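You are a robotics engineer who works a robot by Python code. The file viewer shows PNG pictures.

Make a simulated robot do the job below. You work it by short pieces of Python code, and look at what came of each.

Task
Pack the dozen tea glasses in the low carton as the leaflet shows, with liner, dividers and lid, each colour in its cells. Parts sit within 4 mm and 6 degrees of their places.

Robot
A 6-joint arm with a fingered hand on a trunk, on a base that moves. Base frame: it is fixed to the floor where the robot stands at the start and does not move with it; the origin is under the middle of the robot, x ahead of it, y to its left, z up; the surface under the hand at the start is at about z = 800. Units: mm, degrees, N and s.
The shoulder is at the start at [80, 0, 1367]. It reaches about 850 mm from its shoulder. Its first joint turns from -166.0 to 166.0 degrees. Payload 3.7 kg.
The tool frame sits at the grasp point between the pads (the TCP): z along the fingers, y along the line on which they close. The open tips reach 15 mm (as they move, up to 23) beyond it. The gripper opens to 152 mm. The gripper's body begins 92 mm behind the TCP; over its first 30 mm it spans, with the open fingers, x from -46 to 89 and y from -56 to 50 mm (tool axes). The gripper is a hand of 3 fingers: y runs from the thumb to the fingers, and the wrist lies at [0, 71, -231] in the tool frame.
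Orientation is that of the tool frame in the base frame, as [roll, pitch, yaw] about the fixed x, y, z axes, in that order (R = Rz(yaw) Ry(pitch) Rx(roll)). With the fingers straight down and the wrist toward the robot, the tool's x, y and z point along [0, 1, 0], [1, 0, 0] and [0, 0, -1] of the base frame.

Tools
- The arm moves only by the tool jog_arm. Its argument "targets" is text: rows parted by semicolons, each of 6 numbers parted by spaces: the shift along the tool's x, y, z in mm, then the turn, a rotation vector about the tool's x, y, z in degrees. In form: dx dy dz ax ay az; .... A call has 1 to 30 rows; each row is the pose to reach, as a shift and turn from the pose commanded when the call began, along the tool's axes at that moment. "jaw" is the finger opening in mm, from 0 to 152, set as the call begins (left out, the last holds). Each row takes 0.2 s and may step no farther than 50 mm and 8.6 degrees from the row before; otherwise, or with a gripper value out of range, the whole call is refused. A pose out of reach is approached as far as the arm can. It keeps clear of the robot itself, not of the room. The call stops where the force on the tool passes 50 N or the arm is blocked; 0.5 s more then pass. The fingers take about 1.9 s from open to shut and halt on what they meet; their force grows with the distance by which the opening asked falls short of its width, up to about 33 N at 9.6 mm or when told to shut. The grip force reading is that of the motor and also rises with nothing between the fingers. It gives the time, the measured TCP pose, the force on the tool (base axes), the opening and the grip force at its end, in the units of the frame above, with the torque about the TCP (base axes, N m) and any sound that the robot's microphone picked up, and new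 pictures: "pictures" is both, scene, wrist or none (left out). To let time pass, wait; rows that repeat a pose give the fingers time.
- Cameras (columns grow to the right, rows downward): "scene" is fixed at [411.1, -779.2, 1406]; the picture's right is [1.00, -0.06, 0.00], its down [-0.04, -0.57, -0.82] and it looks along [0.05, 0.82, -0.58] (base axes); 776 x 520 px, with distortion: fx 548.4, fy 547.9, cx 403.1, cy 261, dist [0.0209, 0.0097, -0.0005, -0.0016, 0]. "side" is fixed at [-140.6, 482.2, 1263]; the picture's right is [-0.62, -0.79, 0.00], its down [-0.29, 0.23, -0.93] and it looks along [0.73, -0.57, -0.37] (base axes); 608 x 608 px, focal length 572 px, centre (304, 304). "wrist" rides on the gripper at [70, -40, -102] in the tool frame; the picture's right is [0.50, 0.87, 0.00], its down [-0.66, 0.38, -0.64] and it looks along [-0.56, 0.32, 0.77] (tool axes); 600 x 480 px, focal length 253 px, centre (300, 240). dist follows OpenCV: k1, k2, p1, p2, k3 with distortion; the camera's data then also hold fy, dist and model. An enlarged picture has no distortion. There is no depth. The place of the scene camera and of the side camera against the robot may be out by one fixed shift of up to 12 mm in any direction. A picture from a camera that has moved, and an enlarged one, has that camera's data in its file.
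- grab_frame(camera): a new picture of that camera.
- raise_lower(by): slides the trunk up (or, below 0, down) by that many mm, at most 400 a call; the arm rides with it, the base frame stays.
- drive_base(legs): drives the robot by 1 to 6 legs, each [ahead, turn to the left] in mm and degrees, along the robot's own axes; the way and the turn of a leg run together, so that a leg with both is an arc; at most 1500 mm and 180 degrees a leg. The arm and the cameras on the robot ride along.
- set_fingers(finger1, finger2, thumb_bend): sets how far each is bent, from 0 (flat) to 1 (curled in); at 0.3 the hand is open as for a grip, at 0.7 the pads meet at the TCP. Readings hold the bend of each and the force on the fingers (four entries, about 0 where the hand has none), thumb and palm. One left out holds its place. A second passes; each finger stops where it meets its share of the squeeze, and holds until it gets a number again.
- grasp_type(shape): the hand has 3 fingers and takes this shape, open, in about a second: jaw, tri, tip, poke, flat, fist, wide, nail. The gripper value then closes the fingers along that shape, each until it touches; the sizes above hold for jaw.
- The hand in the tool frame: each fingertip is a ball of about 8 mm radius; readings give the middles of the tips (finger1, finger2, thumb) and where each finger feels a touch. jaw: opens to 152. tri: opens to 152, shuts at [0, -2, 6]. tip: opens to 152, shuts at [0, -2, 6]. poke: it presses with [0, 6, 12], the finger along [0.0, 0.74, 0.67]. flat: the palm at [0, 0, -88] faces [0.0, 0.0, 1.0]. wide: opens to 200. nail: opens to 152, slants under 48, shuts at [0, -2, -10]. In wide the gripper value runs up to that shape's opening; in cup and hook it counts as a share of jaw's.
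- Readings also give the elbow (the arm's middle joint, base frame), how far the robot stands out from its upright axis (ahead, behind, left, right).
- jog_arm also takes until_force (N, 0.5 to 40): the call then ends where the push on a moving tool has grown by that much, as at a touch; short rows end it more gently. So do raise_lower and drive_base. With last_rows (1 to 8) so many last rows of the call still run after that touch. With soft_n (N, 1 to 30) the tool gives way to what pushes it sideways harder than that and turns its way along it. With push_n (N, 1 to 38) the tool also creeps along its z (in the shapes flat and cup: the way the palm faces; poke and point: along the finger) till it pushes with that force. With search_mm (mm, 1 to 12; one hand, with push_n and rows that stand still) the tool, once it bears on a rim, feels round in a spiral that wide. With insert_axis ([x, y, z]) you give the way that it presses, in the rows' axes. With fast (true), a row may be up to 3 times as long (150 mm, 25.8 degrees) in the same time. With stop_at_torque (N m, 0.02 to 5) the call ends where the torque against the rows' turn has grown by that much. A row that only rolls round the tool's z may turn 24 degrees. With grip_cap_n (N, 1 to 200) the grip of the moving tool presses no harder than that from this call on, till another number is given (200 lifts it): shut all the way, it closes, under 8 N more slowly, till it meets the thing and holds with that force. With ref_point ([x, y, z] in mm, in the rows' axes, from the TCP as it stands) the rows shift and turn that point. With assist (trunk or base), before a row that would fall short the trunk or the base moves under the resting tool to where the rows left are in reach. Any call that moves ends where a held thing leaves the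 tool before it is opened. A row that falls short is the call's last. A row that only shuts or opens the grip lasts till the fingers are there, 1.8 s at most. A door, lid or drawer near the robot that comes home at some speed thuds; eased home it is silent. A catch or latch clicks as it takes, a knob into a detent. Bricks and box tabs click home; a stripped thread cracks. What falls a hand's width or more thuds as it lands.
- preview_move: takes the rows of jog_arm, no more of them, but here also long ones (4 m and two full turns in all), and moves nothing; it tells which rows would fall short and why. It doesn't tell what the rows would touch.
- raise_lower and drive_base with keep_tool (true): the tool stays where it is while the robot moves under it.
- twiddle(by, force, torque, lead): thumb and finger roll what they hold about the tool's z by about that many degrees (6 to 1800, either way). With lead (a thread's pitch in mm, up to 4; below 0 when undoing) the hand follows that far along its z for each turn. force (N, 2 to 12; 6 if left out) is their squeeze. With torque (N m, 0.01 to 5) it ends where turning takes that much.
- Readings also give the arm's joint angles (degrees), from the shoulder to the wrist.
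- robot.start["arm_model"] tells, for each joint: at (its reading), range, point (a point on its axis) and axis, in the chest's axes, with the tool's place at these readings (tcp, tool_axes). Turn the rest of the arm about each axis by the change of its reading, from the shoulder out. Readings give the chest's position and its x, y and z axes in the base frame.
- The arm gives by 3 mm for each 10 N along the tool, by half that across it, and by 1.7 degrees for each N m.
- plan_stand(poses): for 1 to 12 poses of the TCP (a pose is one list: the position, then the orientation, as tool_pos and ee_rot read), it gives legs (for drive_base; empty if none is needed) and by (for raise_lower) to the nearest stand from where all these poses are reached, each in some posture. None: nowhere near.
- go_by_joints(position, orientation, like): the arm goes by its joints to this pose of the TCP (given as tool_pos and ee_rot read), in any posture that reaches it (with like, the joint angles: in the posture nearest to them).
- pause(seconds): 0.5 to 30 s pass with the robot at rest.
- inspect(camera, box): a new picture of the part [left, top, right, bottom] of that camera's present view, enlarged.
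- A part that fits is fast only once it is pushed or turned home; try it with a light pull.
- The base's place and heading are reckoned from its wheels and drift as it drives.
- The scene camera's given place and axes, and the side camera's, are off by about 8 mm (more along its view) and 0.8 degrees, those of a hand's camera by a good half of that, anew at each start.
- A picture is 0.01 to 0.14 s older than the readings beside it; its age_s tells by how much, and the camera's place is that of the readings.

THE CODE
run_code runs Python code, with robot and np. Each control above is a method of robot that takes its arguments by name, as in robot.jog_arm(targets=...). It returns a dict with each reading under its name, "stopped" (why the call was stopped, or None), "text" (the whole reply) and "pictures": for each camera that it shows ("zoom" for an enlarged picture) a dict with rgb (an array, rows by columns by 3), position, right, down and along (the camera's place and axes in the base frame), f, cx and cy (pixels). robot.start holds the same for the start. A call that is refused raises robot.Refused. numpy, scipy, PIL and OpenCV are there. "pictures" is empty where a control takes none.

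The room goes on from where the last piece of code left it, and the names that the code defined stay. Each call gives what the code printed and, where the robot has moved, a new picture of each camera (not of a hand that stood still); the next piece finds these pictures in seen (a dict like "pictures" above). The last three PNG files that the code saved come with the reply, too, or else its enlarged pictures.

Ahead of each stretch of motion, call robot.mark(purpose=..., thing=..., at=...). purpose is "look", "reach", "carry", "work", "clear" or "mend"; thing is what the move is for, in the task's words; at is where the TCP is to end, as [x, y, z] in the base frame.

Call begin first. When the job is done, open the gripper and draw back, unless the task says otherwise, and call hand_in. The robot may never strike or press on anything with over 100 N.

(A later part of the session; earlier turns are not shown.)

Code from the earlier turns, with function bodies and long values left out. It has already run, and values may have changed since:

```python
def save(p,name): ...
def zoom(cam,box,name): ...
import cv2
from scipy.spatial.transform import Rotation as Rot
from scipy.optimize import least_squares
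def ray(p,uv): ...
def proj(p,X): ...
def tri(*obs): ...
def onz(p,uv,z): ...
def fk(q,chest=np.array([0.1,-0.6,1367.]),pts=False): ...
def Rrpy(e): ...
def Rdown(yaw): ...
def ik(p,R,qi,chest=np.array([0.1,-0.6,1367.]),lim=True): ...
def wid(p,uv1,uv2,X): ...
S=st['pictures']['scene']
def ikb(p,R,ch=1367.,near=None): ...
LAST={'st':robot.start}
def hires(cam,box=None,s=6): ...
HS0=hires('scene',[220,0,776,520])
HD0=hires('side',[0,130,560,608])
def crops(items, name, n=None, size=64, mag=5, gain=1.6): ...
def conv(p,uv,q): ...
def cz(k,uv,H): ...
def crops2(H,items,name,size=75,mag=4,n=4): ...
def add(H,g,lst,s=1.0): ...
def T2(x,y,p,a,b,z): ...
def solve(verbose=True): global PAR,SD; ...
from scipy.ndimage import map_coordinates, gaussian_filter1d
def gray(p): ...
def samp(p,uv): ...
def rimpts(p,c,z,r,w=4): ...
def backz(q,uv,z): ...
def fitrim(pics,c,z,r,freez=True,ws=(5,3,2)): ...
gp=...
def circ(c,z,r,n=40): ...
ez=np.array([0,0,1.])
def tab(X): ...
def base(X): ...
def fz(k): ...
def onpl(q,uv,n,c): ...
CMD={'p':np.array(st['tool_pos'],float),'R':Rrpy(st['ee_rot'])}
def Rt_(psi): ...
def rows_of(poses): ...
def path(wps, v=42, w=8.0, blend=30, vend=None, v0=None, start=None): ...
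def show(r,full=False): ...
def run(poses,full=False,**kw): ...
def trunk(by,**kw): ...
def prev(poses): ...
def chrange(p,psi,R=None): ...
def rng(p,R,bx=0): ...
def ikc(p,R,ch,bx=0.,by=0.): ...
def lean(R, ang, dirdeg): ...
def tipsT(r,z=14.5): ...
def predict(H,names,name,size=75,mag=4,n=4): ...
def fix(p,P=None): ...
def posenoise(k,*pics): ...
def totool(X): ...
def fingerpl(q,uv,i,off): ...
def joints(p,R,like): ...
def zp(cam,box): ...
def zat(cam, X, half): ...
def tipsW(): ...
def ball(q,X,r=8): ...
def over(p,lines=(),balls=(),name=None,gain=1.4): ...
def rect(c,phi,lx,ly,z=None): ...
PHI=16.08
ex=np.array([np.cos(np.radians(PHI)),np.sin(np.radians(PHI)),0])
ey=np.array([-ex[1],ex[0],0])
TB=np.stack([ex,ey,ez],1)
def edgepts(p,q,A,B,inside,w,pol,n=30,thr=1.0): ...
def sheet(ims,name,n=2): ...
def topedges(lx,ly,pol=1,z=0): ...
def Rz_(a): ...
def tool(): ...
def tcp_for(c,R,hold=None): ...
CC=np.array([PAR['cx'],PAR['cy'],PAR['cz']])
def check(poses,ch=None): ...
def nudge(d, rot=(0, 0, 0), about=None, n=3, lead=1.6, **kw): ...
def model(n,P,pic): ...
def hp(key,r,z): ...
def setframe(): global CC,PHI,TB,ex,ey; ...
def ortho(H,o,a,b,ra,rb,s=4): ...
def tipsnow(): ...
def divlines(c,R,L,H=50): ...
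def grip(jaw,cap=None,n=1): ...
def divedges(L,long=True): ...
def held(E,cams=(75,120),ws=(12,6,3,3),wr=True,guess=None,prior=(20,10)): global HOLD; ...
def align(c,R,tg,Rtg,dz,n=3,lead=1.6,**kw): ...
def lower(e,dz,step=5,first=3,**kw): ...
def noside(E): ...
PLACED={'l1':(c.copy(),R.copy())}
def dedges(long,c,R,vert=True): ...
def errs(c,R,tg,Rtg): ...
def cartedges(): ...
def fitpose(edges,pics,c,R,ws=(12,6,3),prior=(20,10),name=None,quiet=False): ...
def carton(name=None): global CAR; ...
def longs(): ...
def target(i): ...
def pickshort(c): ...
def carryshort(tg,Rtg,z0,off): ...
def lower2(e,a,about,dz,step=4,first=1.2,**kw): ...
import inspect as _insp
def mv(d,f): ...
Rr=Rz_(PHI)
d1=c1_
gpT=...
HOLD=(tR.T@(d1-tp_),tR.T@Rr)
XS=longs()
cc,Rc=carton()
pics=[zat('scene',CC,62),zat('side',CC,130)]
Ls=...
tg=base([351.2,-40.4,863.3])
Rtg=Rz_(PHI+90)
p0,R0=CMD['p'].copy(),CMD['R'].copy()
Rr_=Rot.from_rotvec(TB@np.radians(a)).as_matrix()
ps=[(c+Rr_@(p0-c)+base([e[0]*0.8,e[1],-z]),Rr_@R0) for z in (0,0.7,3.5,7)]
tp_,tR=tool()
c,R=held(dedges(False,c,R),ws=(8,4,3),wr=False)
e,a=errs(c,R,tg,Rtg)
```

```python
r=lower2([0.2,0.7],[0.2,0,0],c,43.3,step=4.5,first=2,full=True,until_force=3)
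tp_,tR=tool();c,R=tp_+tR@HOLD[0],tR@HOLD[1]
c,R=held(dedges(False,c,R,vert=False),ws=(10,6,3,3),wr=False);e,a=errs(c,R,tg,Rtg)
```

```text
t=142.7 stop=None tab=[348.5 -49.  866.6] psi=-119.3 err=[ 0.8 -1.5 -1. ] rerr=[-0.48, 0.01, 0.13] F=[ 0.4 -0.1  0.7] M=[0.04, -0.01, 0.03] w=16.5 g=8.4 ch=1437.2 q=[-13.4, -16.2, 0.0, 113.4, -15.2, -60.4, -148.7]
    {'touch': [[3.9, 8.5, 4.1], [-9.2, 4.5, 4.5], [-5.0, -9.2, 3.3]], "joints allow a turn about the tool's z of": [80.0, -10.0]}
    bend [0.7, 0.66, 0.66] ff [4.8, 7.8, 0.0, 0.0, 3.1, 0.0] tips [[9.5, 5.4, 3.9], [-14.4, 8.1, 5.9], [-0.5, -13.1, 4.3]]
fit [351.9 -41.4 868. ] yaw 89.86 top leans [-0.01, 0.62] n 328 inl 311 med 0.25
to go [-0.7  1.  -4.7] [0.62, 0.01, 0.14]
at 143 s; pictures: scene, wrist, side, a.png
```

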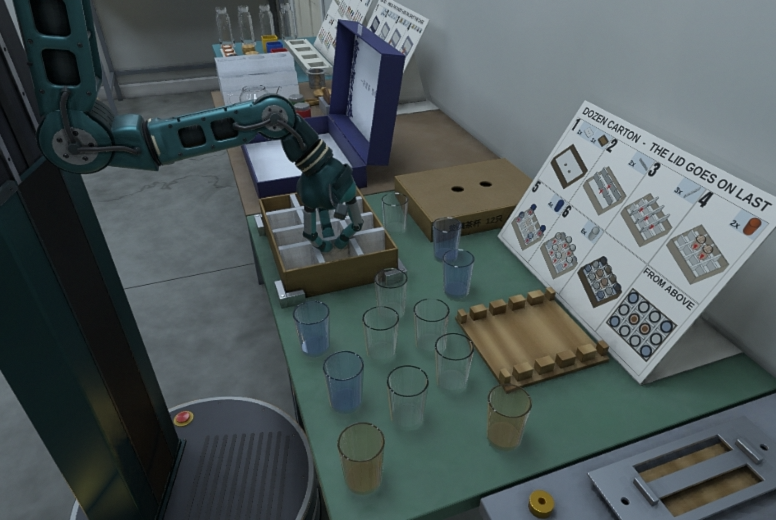

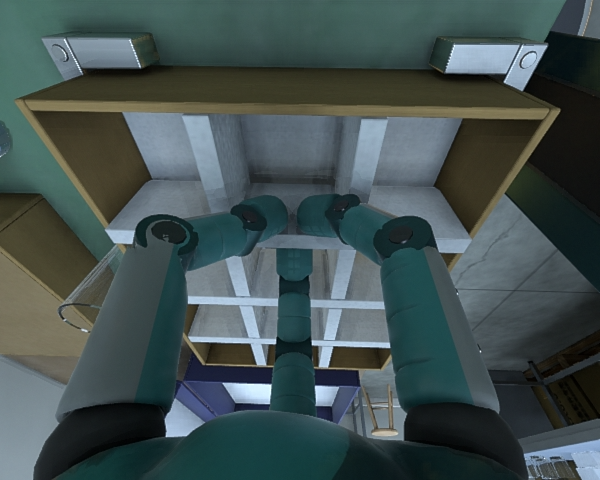

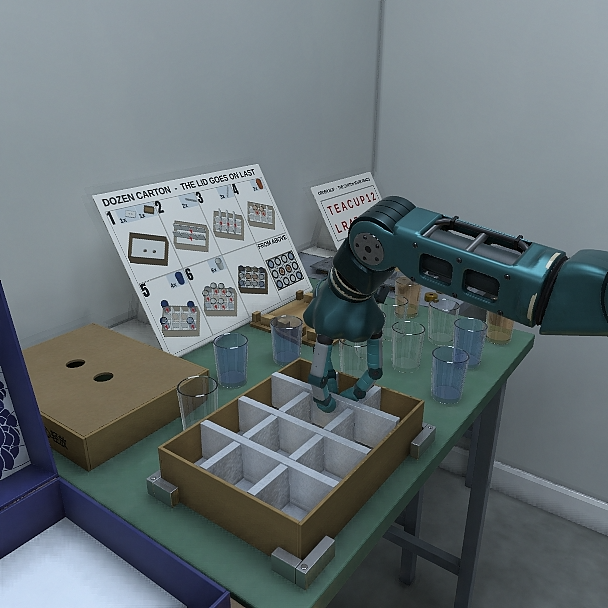

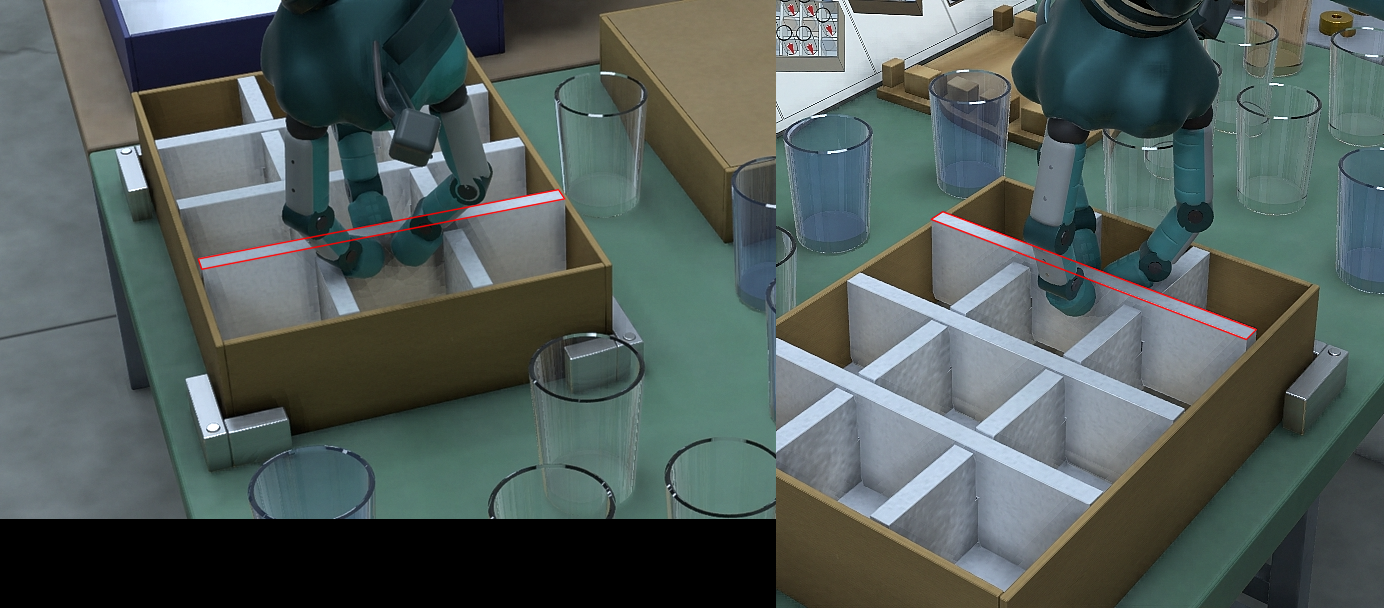

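```python
robot.mark(purpose='clear',thing='short divider',at=[float(v) for v in CMD['p']+[0,0,40]])
r=show(robot.set_fingers(finger1=0.665,thumb_bend=0.64,finger2=0.595),True)
pics=[zat('scene',tg-[0,0,20],70),zat('side',tg-[0,0,20],120)]
PLACED['s1']=fitpose(dedges(False,tg,Rtg,vert=False),pics,tg+[0,0,1],Rtg,ws=(10,6,3,3),name='a.png')
GG={}
for k in gpT:
    x,m,n=fitrim([HS0,HD0],onz(fix(S),gp[k],871.2),871.2,25.6,freez=False)
    x2,m2,n2=fitrim([HS0,HD0],x[:2],871.2,25.6,freez=True)
    pz=zat('scene',np.r_[x[:2],871],44);x3,m3,n3=fitrim([pz],x[:2],871.2,25.6,freez=False)
    GG[k]=np.r_[x[:2],871.3];print(k,tab(GG[k]),round(x[3],2),round(m,2),n,'| free',tab(x2[:3]),round(x2[3],2),round(m2,2),'| now',tab(x3[:3]),round(x3[3],2),round(m3,2))
```

```text
t=144.0 stop=None tab=[348.6 -49.  866.9] psi=-119.3 err=[ 0.9 -1.6 -0.7] rerr=[-0.48, 0.01, 0.13] F=[0.2 0.6 0.8] M=[-0.02, 0.02, -0.05] w=14.7 g=0.5 ch=1437.2 q=[-13.4, -16.2, 0.0, 113.4, -15.2, -60.4, -148.7]
    {'mean force': [0.13, 0.1, 0.23], 'touch': [[29.4, 19.6, 0.5], None, None]}
    bend [0.66, 0.61, 0.64] ff [1.2, 0.0, 0.0, 0.1, 0.2, 0.1] tips [[16.5, 9.3, 3.3], [-22.3, 13.3, 5.1], [-0.4, -16.1, 3.5]]
fit [349.3 -41.5 867.5] yaw 89.14 top leans [-0.05, 1.32] n 328 inl 305 med 0.24
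a1 [ 460.4 -481.8  871.3] 25.62 0.22 [71, 51] | free [ 460.6 -481.6  870.8] 25.57 0.3 | now [ 460.3 -481.9  871.2] 25.62 0.21
a2 [ 272.8 -475.   871.3] 25.83 0.36 [72, 63] | free [ 272.6 -474.9  870.8] 25.74 0.34 | now [ 272.4 -475.2  871.2] 25.69 0.19
b1 [560.1 -76.2 871.3] 25.57 0.39 [65, 69] | free [560.2 -76.2 871.1] 25.55 0.41 | now [560.  -75.8 871.2] 25.6 0.32
b2 [ 533.5 -181.8  871.3] 25.73 0.31 [69, 69] | free [ 533.4 -181.8  871.3] 25.79 0.34 | now [ 533.3 -181.8  871.2] 25.63 0.23
b3 [ 269.9 -233.4  871.3] 25.57 0.23 [72, 66] | free [ 269.9 -233.3  871.1] 25.58 0.28 | now [ 269.8 -233.4  871.2] 25.56 0.19
b4 [ 285.3 -353.3  871.3] 25.74 0.32 [72, 58] | free [ 285.3 -353.2  871. ] 25.74 0.32 | now [ 285.1 -353.4  871.2] 25.65 0.2
c1 [503.1  49.  871.3] 25.59 0.26 [67, 70] | free [503.1  49.1 871.2] 25.57 0.23 | now [502.9  49.  871.2] 25.5 0.24
c2 [ 407.6 -195.3  871.3] 25.49 0.3 [70, 66] | free [ 407.7 -195.3  871.1] 25.52 0.27 | now [ 407.5 -195.3  871.2] 25.42 0.22
c3 [ 361.5 -281.1  871.3] 25.62 0.3 [72, 60] | free [ 361.5 -281.   871.1] 25.6 0.24 | now [ 361.3 -281.1  871.2] 25.57 0.2
c4 [ 437.7 -290.1  871.3] 25.6 0.28 [70, 64] | free [ 437.8 -290.   871.1] 25.57 0.21 | now [ 437.5 -290.2  871.2] 25.49 0.2
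c5 [ 436.9 -372.4  871.3] 25.59 0.22 [72, 62] | free [ 437.  -372.4  871.1] 25.58 0.21 | now [ 436.6 -372.4  871.2] 25.57 0.2
c6 [ 354.7 -408.2  871.3] 25.5 0.26 [72, 70] | free [ 354.7 -408.2  871.1] 25.52 0.25 | now [ 354.4 -408.1  871.2] 25.54 0.17
at 144 s; pictures: scene, wrist, side, a.png
```

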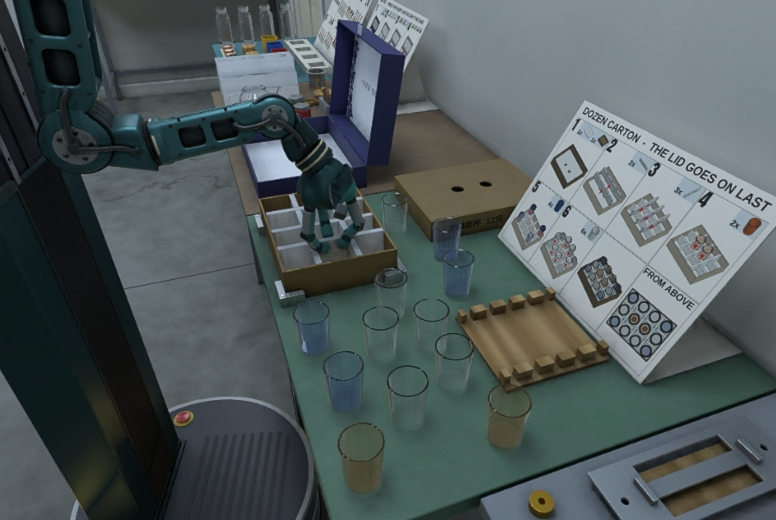

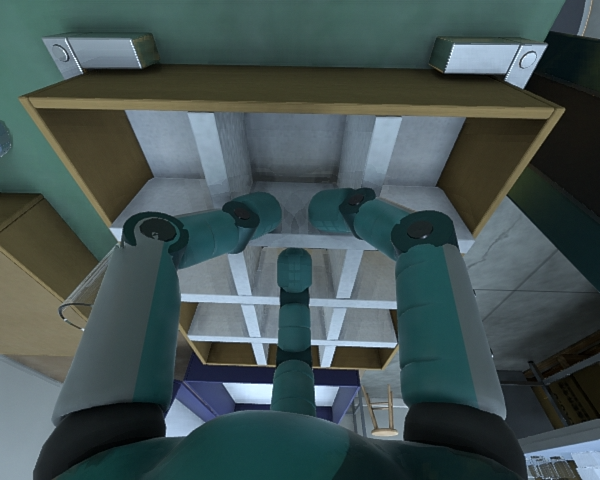

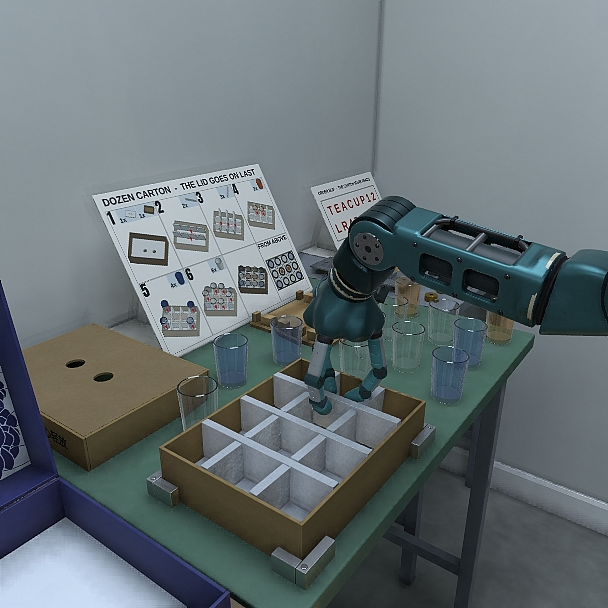

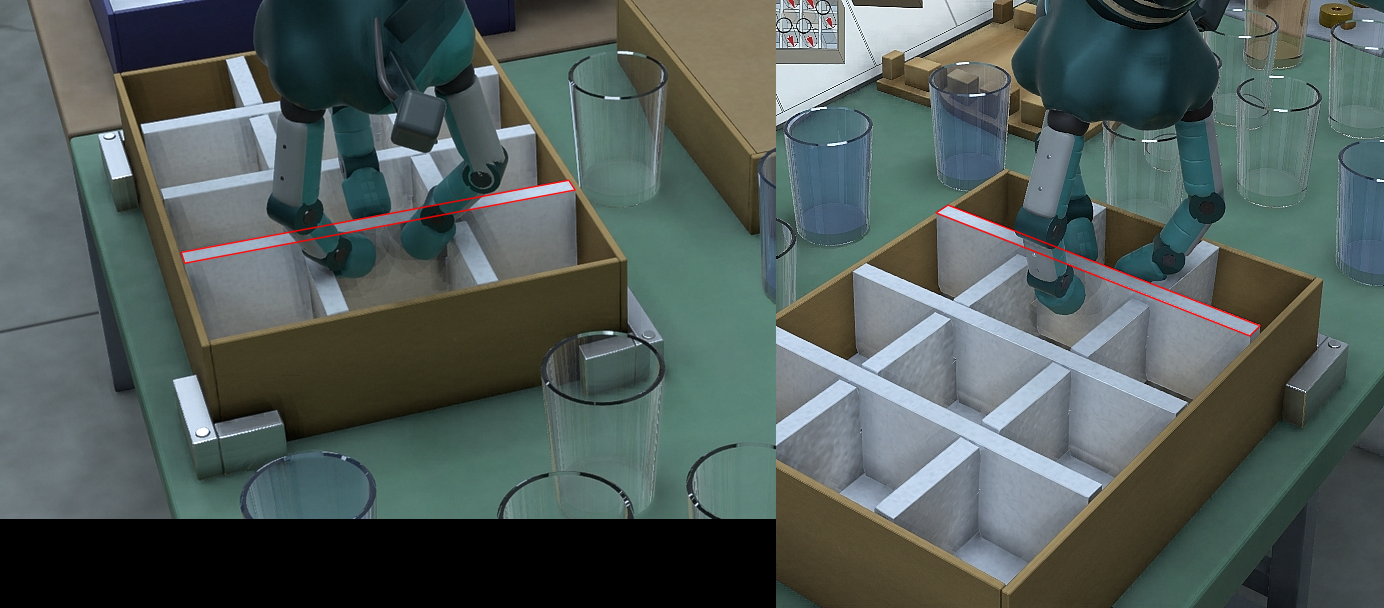

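```python
r=nudge([0.5,0,24],n=3,lead=1,full=True)
pics=[zat('scene',tg-[0,0,20],70),zat('side',tg-[0,0,20],120)]
PLACED['s1']=fitpose(dedges(False,tg,Rtg,vert=False),pics,tg+[0,0,2],Rtg,ws=(10,6,3,3),name='a.png')
cc,Rc=carton();print(tab(cc))
```

```text
t=145.1 stop=None tab=[348.  -47.5 890.7] psi=-119.3 err=[-0.2 -0.  -0.9] rerr=[-0.48, 0.01, 0.13] F=[ 0.6 -1.1 -0.3] M=[0.02, 0.02, 0.0] w=15.4 g=0.0 ch=1437.2 q=[-13.9, -15.9, 0.0, 118.4, -14.8, -65.6, -149.7]
    {"joints allow a turn about the tool's z of": [80.0, -10.0]}
    bend [0.66, 0.59, 0.64] ff [0.0, 0.0, 0.0, 0.0, 0.0, 0.0] tips [[13.8, 7.6, 5.5], [-24.7, 13.9, 6.5], [-0.3, -19.6, 6.4]]
fit [349.6 -42.1 863.2] yaw 89.45 top leans [-0.03, 0.48] n 342 inl 322 med 0.23
fit [350.3  26.2 863.4] yaw -0.17 top leans [0.0, 0.0] n 216 inl 206 med 0.28
[350.4  26.  862.8]
at 145 s; pictures: scene, wrist, side, a.png
```

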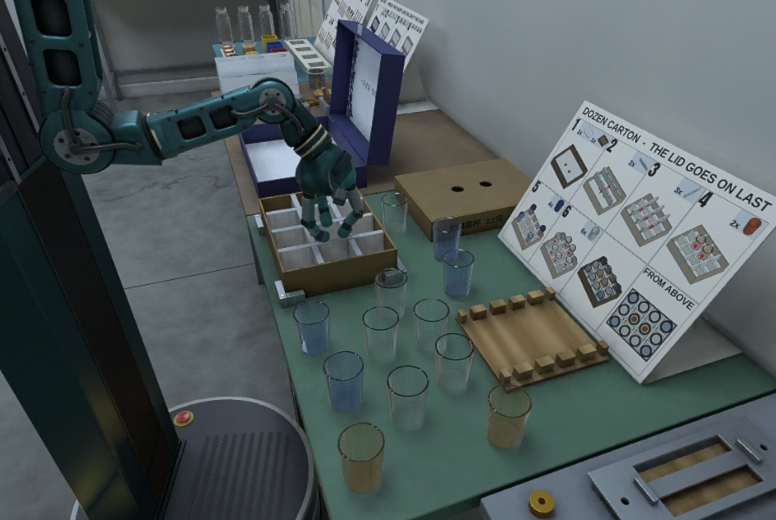

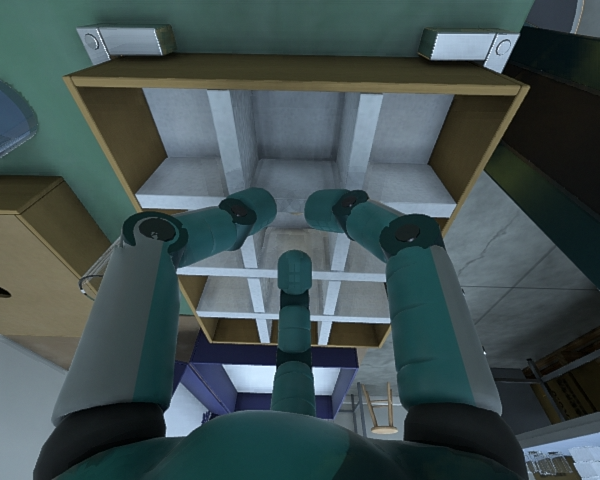

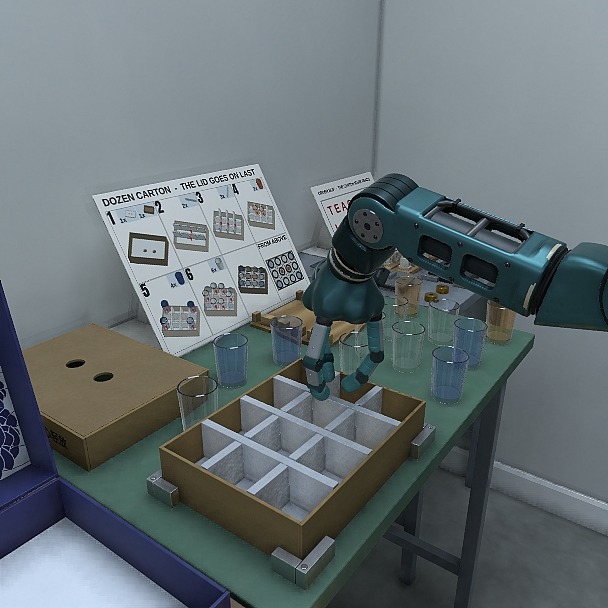

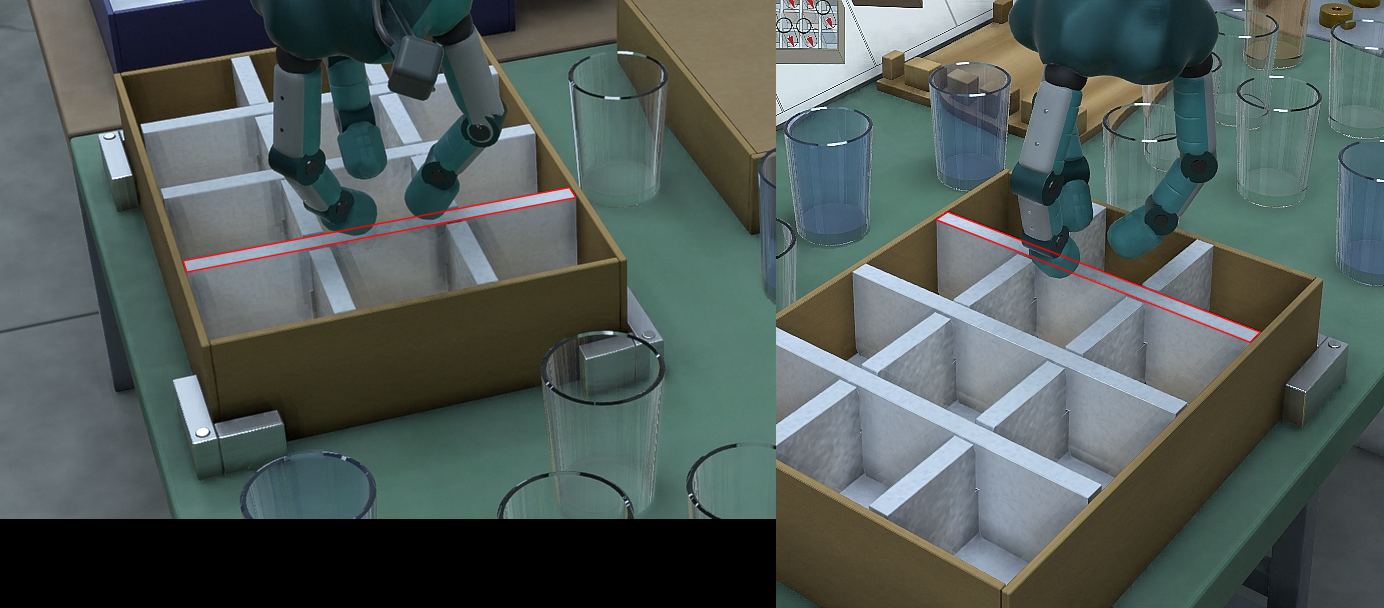

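```python
PLACED['s1']=PLACED['s1']
def fingers_pts(c,psi,r,al=(40,40,25)):
    o=[]
    for ang,a in zip((psi-30,psi+210,psi+90),al):
        u=base([np.cos(np.radians(ang)),np.sin(np.radians(ang)),0]);a=np.radians(a)
        o+=[c+u*(r+2+s*np.sin(a))+ez*(-5+s*np.cos(a)) for s in np.arange(0,40,2)]
    return np.array(o)
def clr(c,psi,r,others):
    P=fingers_pts(c,psi,r);m=99
    for g in others:
        dr=np.maximum(np.linalg.norm(P[:,:2]-g[:2],axis=1)-26.35,0);dz=np.maximum(P[:,2]-g[2],0)
        m=min(m,np.hypot(dr,dz).min()-10.5)
    return round(m,1)
left=dict(GG)
for k in ['a1','a2','b1','b2','b3','b4','c1','c2','c3','c4','c5','c6']:
    g=left.pop(k)
    print(k,[(psi,clr(g,psi,41.5,left.values()),rng(tab(g),Rt_(psi))) for psi in(-195,-180,-165,-150,-135)])
g0=base([0,0,885.]);N=[g0+base(v) for v in([0,67.8,0],[0,-67.8,0],[-67.8,0,0])]
print([(r,clr(g0,-90,r,N)) for r in(32,34,36,38,40)])
print([(r,clr(g0,-120+0,r,[g0+base(v) for v in([67.8,0,0],[0,-67.8,0],[-67.8,0,0])])) for r in(32,34,36,38,40)])
```

```text
a1 [(-195, np.float64(33.5), (1054, 1324, -109)), (-180, np.float64(32.1), (1054, 1359, -121)), (-165, np.float64(38.4), (1054, 1379, -139)), (-150, np.float64(43.6), (1204, 1394, -162)), (-135, np.float64(30.2), None)]
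a2 [(-195, np.float64(23.1), (1119, 1479, -120)), (-180, np.float64(15.1), (1104, 1479, -141)), (-165, np.float64(14.3), (1354, 1479, -165)), (-150, np.float64(20.7), (1444, 1479, 168)), (-135, np.float64(28.0), (1104, 1479, 144))]
b1 [(-195, np.float64(22.8), (1309, 1434, -66)), (-180, np.float64(25.5), (1254, 1464, -73)), (-165, np.float64(33.6), (1199, 1479, -86)), (-150, np.float64(44.8), (1154, 1479, -103)), (-135, np.float64(57.1), (1129, 1479, -120))]
b2 [(-195, np.float64(64.0), (1269, 1464, -72)), (-180, np.float64(50.2), (1209, 1479, -84)), (-165, np.float64(37.5), (1164, 1479, -101)), (-150, np.float64(30.5), (1134, 1479, -118)), (-135, np.float64(31.2), (1119, 1479, -138))]
b3 [(-195, np.float64(36.8), (1284, 1479, -105)), (-180, np.float64(34.4), (1254, 1479, -119)), (-165, np.float64(34.4), (1244, 1479, -136)), (-150, np.float64(30.8), (1254, 1479, -159)), (-135, np.float64(21.8), None)]
b4 [(-195, np.float64(25.8), (1219, 1479, -116)), (-180, np.float64(16.2), (1199, 1479, -133)), (-165, np.float64(13.2), (1189, 1479, -153)), (-150, np.float64(10.8), None), (-135, np.float64(4.9), (1244, 1479, 160))]
c1 [(-195, 99, (1399, 1479, -52)), (-180, 99, (1359, 1479, -66)), (-165, 99, (1304, 1479, -80)), (-150, 99, (1254, 1479, -93)), (-135, 99, (1209, 1479, -107))]
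c2 [(-195, np.float64(14.8), (1314, 1479, -89)), (-180, np.float64(18.5), (1264, 1479, -102)), (-165, np.float64(14.3), (1229, 1479, -116)), (-150, np.float64(16.4), (1209, 1479, -133)), (-135, np.float64(24.0), (1199, 1479, -153))]
c3 [(-195, np.float64(-1.0), (1259, 1479, -101)), (-180, np.float64(10.7), (1224, 1479, -116)), (-165, np.float64(23.4), (1204, 1479, -132)), (-150, np.float64(24.7), (1194, 1479, -152)), (-135, np.float64(12.6), None)]
c4 [(-195, np.float64(1.9), (1234, 1479, -93)), (-180, np.float64(-1.3), (1194, 1479, -107)), (-165, np.float64(2.3), (1164, 1479, -124)), (-150, np.float64(11.4), (1149, 1479, -143)), (-135, np.float64(23.0), (1369, 1479, -166))]
c5 [(-195, np.float64(34.0), (1159, 1479, -90)), (-180, np.float64(35.4), (1119, 1479, -109)), (-165, np.float64(22.2), (1099, 1479, -129)), (-150, np.float64(10.1), (1109, 1479, -152)), (-135, np.float64(2.7), None)]
c6 [(-195, 99, (1164, 1479, -108)), (-180, 99, (1134, 1479, -125)), (-165, 99, (1124, 1479, -146)), (-150, 99, None), (-135, 99, (1329, 1479, 164))]
[(32, np.float64(1.8)), (34, np.float64(1.0)), (36, np.float64(0.3)), (38, np.float64(-0.4)), (40, np.float64(-1.0))]
[(32, np.float64(1.8)), (34, np.float64(1.0)), (36, np.float64(0.3)), (38, np.float64(-0.4)), (40, np.float64(-1.0))]
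at 145 s; pictures: none, as the robot has not moved
```

```python
g=GG['a1'];CMD['p']=np.array(LAST['st']['tool_pos'],float)
robot.mark(purpose='reach',thing='amber tea glass',at=[float(v) for v in g])
ps=path([(base([385,-170,935]),Rt_(-135)),(g+[0,0,25+62]+base([-2,0,0]),Rt_(-165))],v=46,w=7.8,blend=40,vend=12,v0=14)
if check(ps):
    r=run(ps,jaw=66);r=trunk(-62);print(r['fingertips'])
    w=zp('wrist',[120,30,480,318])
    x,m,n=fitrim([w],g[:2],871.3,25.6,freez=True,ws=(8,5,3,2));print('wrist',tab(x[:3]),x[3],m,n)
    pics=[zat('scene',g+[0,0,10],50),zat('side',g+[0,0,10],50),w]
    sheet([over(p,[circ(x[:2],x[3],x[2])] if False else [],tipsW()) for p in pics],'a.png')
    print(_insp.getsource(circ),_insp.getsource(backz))
```

```text
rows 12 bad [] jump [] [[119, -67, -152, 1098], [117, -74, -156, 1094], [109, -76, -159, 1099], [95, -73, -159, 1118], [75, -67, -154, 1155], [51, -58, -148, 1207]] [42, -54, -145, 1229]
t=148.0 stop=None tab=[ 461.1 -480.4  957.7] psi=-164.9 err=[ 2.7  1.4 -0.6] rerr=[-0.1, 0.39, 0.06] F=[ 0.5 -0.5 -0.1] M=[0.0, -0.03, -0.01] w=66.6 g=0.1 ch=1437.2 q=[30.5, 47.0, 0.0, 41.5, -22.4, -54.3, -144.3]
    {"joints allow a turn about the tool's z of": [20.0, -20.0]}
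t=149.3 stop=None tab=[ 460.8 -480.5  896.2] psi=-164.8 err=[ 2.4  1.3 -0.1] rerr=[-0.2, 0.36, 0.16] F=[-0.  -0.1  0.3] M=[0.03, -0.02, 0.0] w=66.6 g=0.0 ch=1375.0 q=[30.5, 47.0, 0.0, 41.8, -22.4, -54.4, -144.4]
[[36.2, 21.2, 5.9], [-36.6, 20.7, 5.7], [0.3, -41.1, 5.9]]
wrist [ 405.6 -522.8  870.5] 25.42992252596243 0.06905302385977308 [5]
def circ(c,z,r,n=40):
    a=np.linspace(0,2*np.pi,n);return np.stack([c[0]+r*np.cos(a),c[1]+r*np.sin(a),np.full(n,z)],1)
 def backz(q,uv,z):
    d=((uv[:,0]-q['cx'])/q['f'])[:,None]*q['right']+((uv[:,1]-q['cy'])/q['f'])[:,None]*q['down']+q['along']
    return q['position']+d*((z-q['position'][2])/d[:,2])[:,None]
at 149 s; pictures: scene, wrist, side, a.png
```

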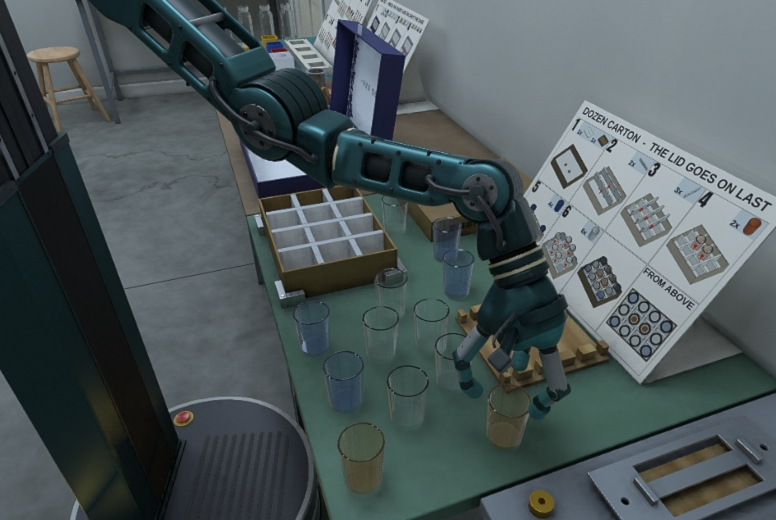

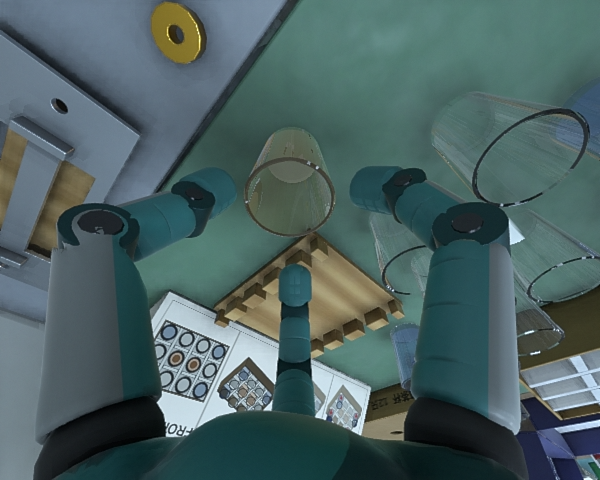

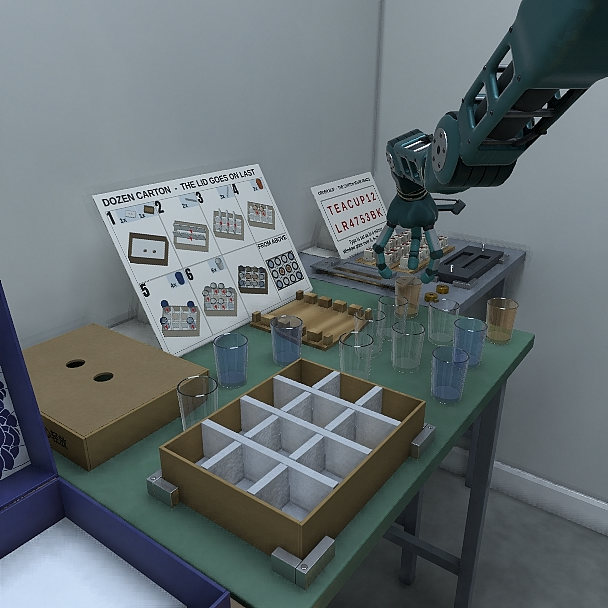

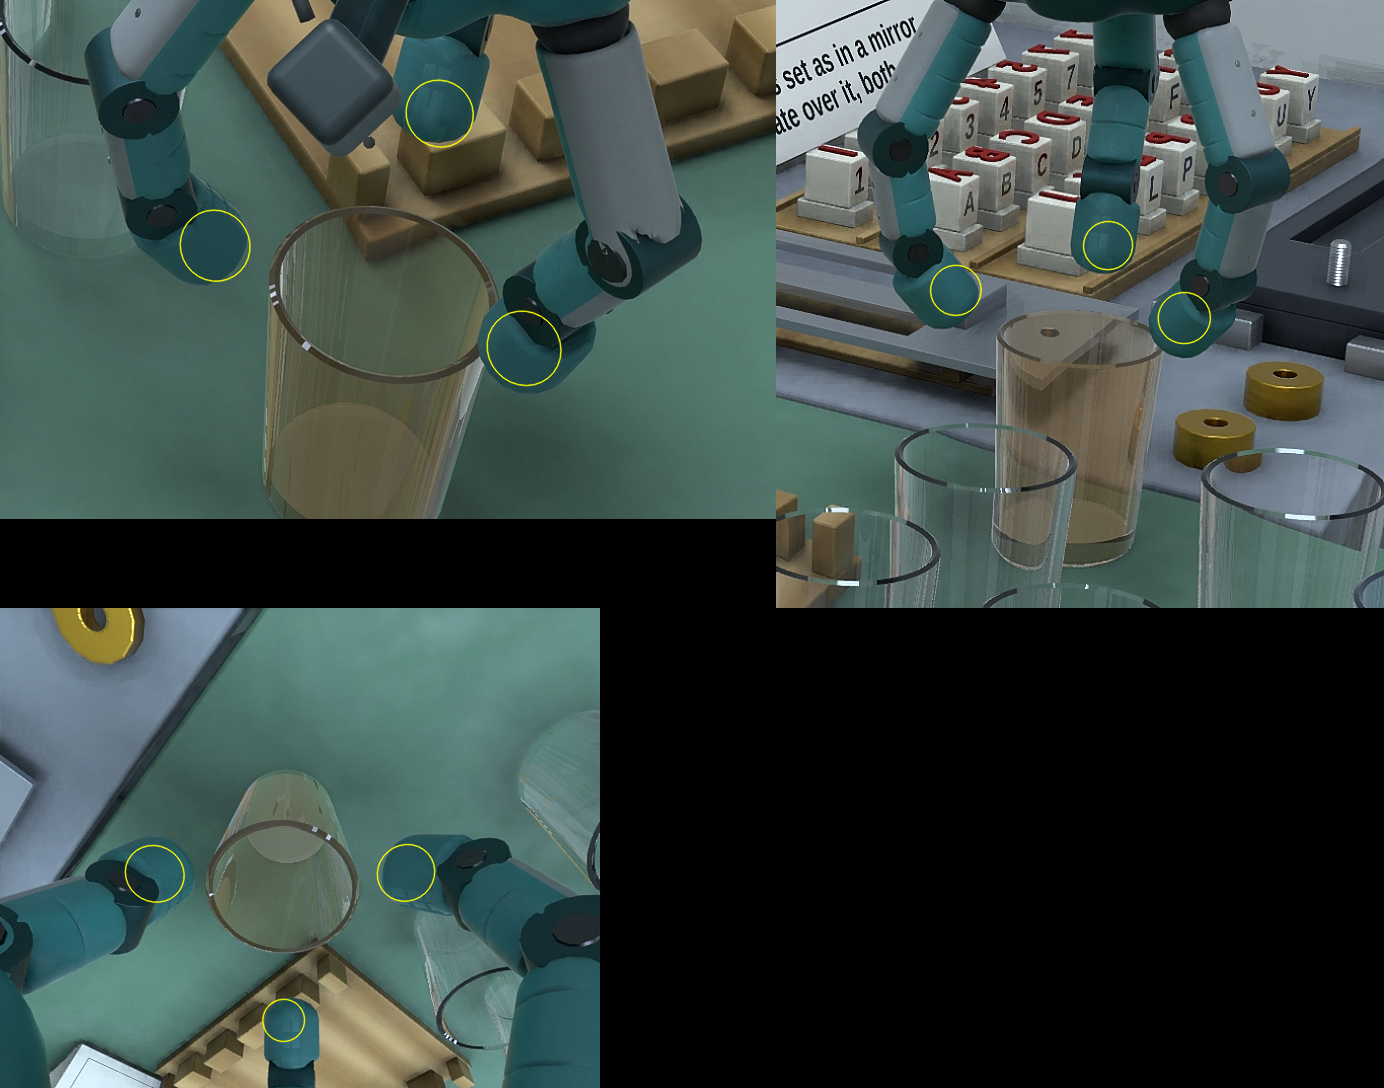

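```python
from scipy.ndimage import map_coordinates
RR=25.6
def csamp(p,uv):
    if 'fl' not in p: p['fl']=cv2.GaussianBlur(p['rgb'].astype(np.float32),(0,0),0.8)
    sh=uv.shape[:-1];u=uv.reshape(-1,2);h,w=p['rgb'].shape[:2]
    o=np.stack([map_coordinates(p['fl'][...,k],[u[:,1],u[:,0]],order=1,mode='nearest') for k in range(3)],-1)
    return o.reshape(*sh,3)
def frame(n):
    n=n/np.linalg.norm(n);a=ex-n*(ex@n);a/=np.linalg.norm(a);return a,np.cross(n,a),n
ANG=np.radians(np.arange(0,360,4))
def ridge(p,c,n,w,r=None,h=1.5):
    r=r or RR;q=fix(p);a,b,n=frame(n);U=np.outer(np.cos(ANG),a)+np.outer(np.sin(ANG),b);k=int(h/0.1);rr=r+np.arange(-w-h,w+h+.01,0.1)
    X=c+U[:,None]*rr[None,:,None];uv=proj(q,X);I=csamp(p,uv);I=gaussian_filter1d(I,3,axis=1,mode='nearest')
    d1=I[:,k:-k]-I[:,:-2*k];d2=I[:,k:-k]-I[:,2*k:]
    s=np.sqrt(np.maximum((d1*d2).sum(-1),0));return s,uv[:,k:-k],rr[k:-k],U
def fitring(pics,c,n=None,tilt=0,zs=3,W=7,quiet=False):
    c=np.array(c,float);n=ez.copy() if n is None else n.copy();c0,n0=c.copy(),n.copy()
    if W>3:
        best=(-1,None)
        for dz in ((-4,-2,0,2,4) if zs>1 else (0,)):
            T=[ridge(p,c+n*dz,n,W+3) for p in pics];a,b,_=frame(n)
            gx,gy=np.meshgrid(np.arange(-W,W+.1,0.5),np.arange(-W,W+.1,0.5));D_=np.stack([gx.ravel(),gy.ravel()],1);tot=0
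            for s,uv,rr,U in T:
                al=D_@np.stack([np.cos(ANG),np.sin(ANG)]);rad=al+np.sqrt(RR**2-(D_**2).sum(1)[:,None]+al**2)
                j=np.clip(np.round((rad-rr[0])/0.1).astype(int),0,len(rr)-1);tot=tot+np.minimum(s,12)[np.arange(len(ANG))[None],j].mean(1)
            i=tot.argmax()
            if tot[i]>best[0]: best=(tot[i],c+n*dz+a*D_[i,0]+b*D_[i,1])
        c=best[1]
    for w in (2.0,1.3,1.0):
        M=[]
        for p in pics:
            s,uv,rr,U=ridge(p,c,n,w);j=s.argmax(1);i=np.arange(len(j));ok=(s[i,j]>4)&(j>0)&(j<len(rr)-1);u=uv[i,j][ok];q=fix(p)
            M.append((q['position'],((u[:,0]-q['cx'])/q['f'])[:,None]*q['right']+((u[:,1]-q['cy'])/q['f'])[:,None]*q['down']+q['along']))
        def nn(y): v=n0+(ex*y[3]+ey*y[4])*np.radians(1)*(tilt>0);return v/np.linalg.norm(v)
        def f(y):
            m=nn(y);r=[np.linalg.norm(o+d*(((y[:3]-o)@m)/(d@m))[:,None]-y[:3],axis=1)-RR for o,d in M]
            return np.r_[np.concatenate(r),(y[2]-c0[2])/zs*0.3,y[3:]/max(tilt,1e-3)*0.3]
        s=least_squares(f,np.r_[c,0,0] if w==2.0 else s_.x,loss='cauchy',f_scale=0.25);s_=s;c=s.x[:3];n=nn(s.x)
    if not quiet: print('ring',[p['cam'] for p in pics],tab(c),'lean',np.round(np.degrees(tab(n)[:2]),2).tolist(),'n',[len(d) for o,d in M],'inl',int((np.abs(s.fun[:-3])<0.35).sum()),'med',np.median(np.abs(s.fun[:-3])).round(2))
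    return c,n
def ring3(c,n,r=None):
    a,b,n=frame(n);t=np.linspace(0,2*np.pi,49);return c+(r or RR)*(np.outer(np.cos(t),a)+np.outer(np.sin(t),b))
cw,_=fitring([w],g)
cw0,_=fitring([w],g,zs=0.05)
cw2,nw2=fitring([w],g,tilt=5)
cs,ns=fitring(pics[:2],g,tilt=5)
sheet([over(pics[0],[ring3(cs,ns)]),over(pics[1],[ring3(cs,ns)]),over(w,[ring3(cw,ez),ring3(cw-ez*71.5,ez,22)])],'a.png')
print(tab(tool()[0]))
```

```text
ring ['wrist'] [ 459.6 -481.8  869.7] lean [0.0, 0.0] n [83] inl 76 med 0.1
ring ['wrist'] [ 459.6 -481.8  869.7] lean [0.0, 0.0] n [83] inl 75 med 0.1
ring ['wrist'] [ 459.9 -481.6  869.1] lean [-0.34, -0.85] n [83] inl 76 med 0.09
ring ['scene', 'side'] [ 460.3 -481.7  871. ] lean [0.26, -0.36] n [73, 60] inl 104 med 0.14
[ 460.8 -480.5  896.2]
at 149 s; pictures: a.png
```

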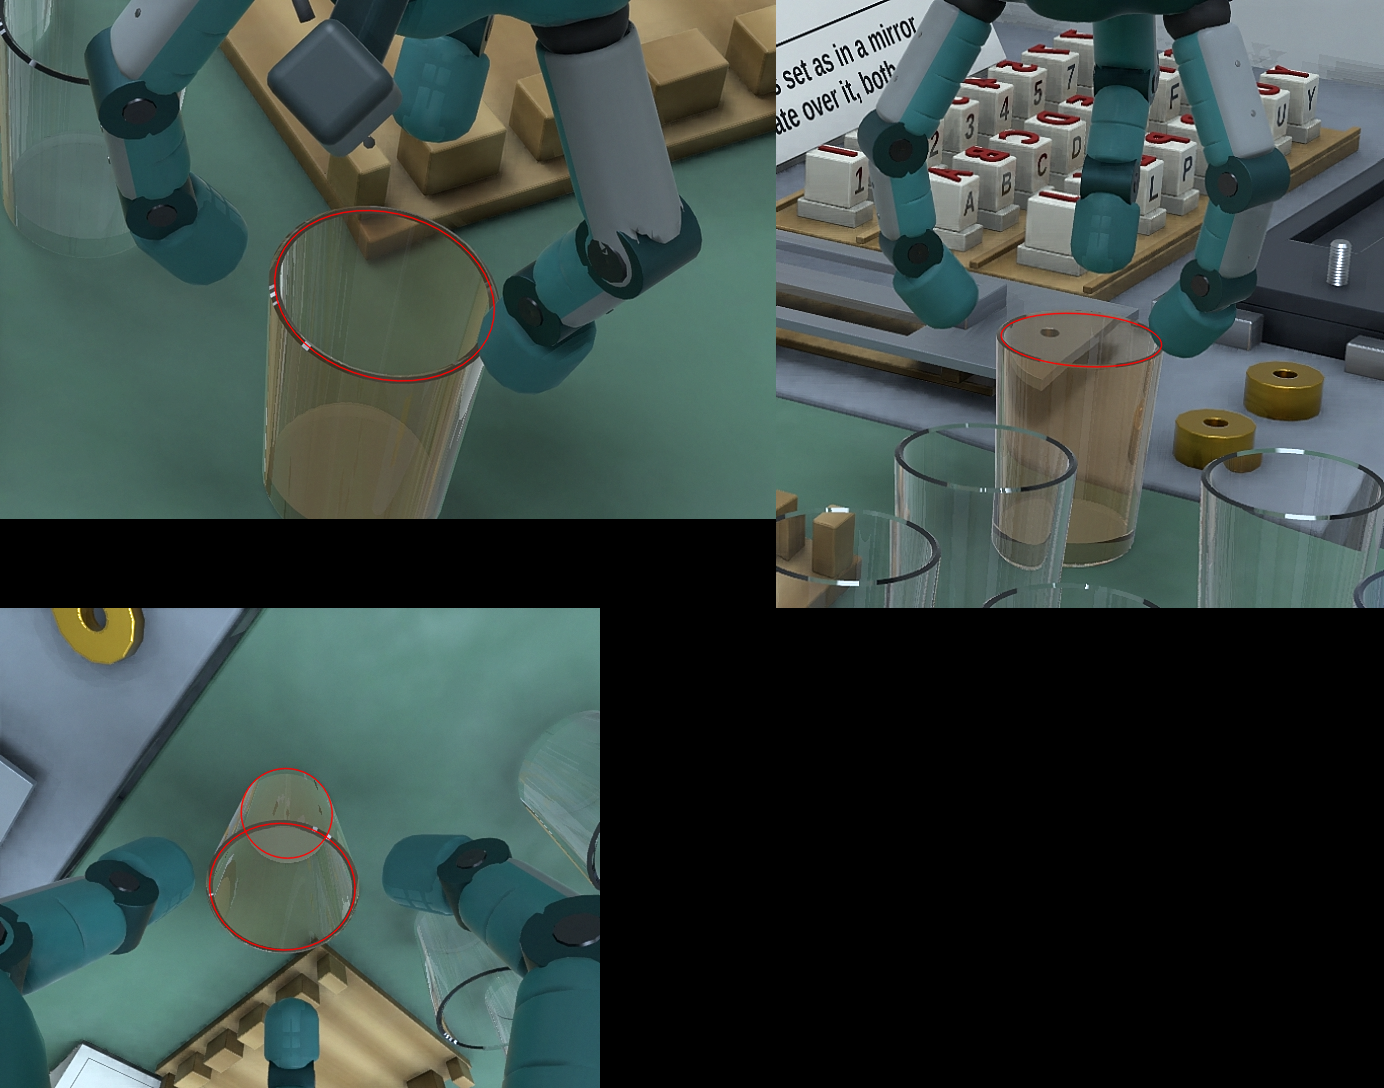

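```python
p0=CMD['p'].copy();d=np.array([0,-4.0,-26.0])
r=run([(p0+base([d[0]*min(1,f*2),d[1]*min(1,f*2),d[2]*f]),CMD['R']) for f in (0.25,0.58,0.86,1)],until_force=4)
w0=zp('wrist',[120,30,480,318]);cw,_=fitring([w0],g);tp_,tR=tool();print('in tool',tR.T@(cw-tp_))
pics=[zat('scene',g,50),zat('side',g,50),w0]
sheet([over(p,[],tipsW()) for p in pics],'a.png')
```

```text
t=150.8 stop=None tab=[ 461.  -485.4  870.7] psi=-164.8 err=[2.6 0.4 0.4] rerr=[-0.2, 0.36, 0.16] F=[-0.6  0.5  0.2] M=[0.01, -0.02, 0.01] w=66.6 g=0.0 ch=1375.0 q=[30.8, 51.6, 0.0, 26.5, -26.0, -44.4, -138.9]
    {"joints allow a turn about the tool's z of": [0.0, -20.0]}
ring ['wrist'] [ 460.5 -482.5  871.2] lean [0.0, 0.0] n [86] inl 79 med 0.1
in tool [-0.3  2.9 -0.5]
at 151 s; pictures: scene, wrist, side, a.png
```

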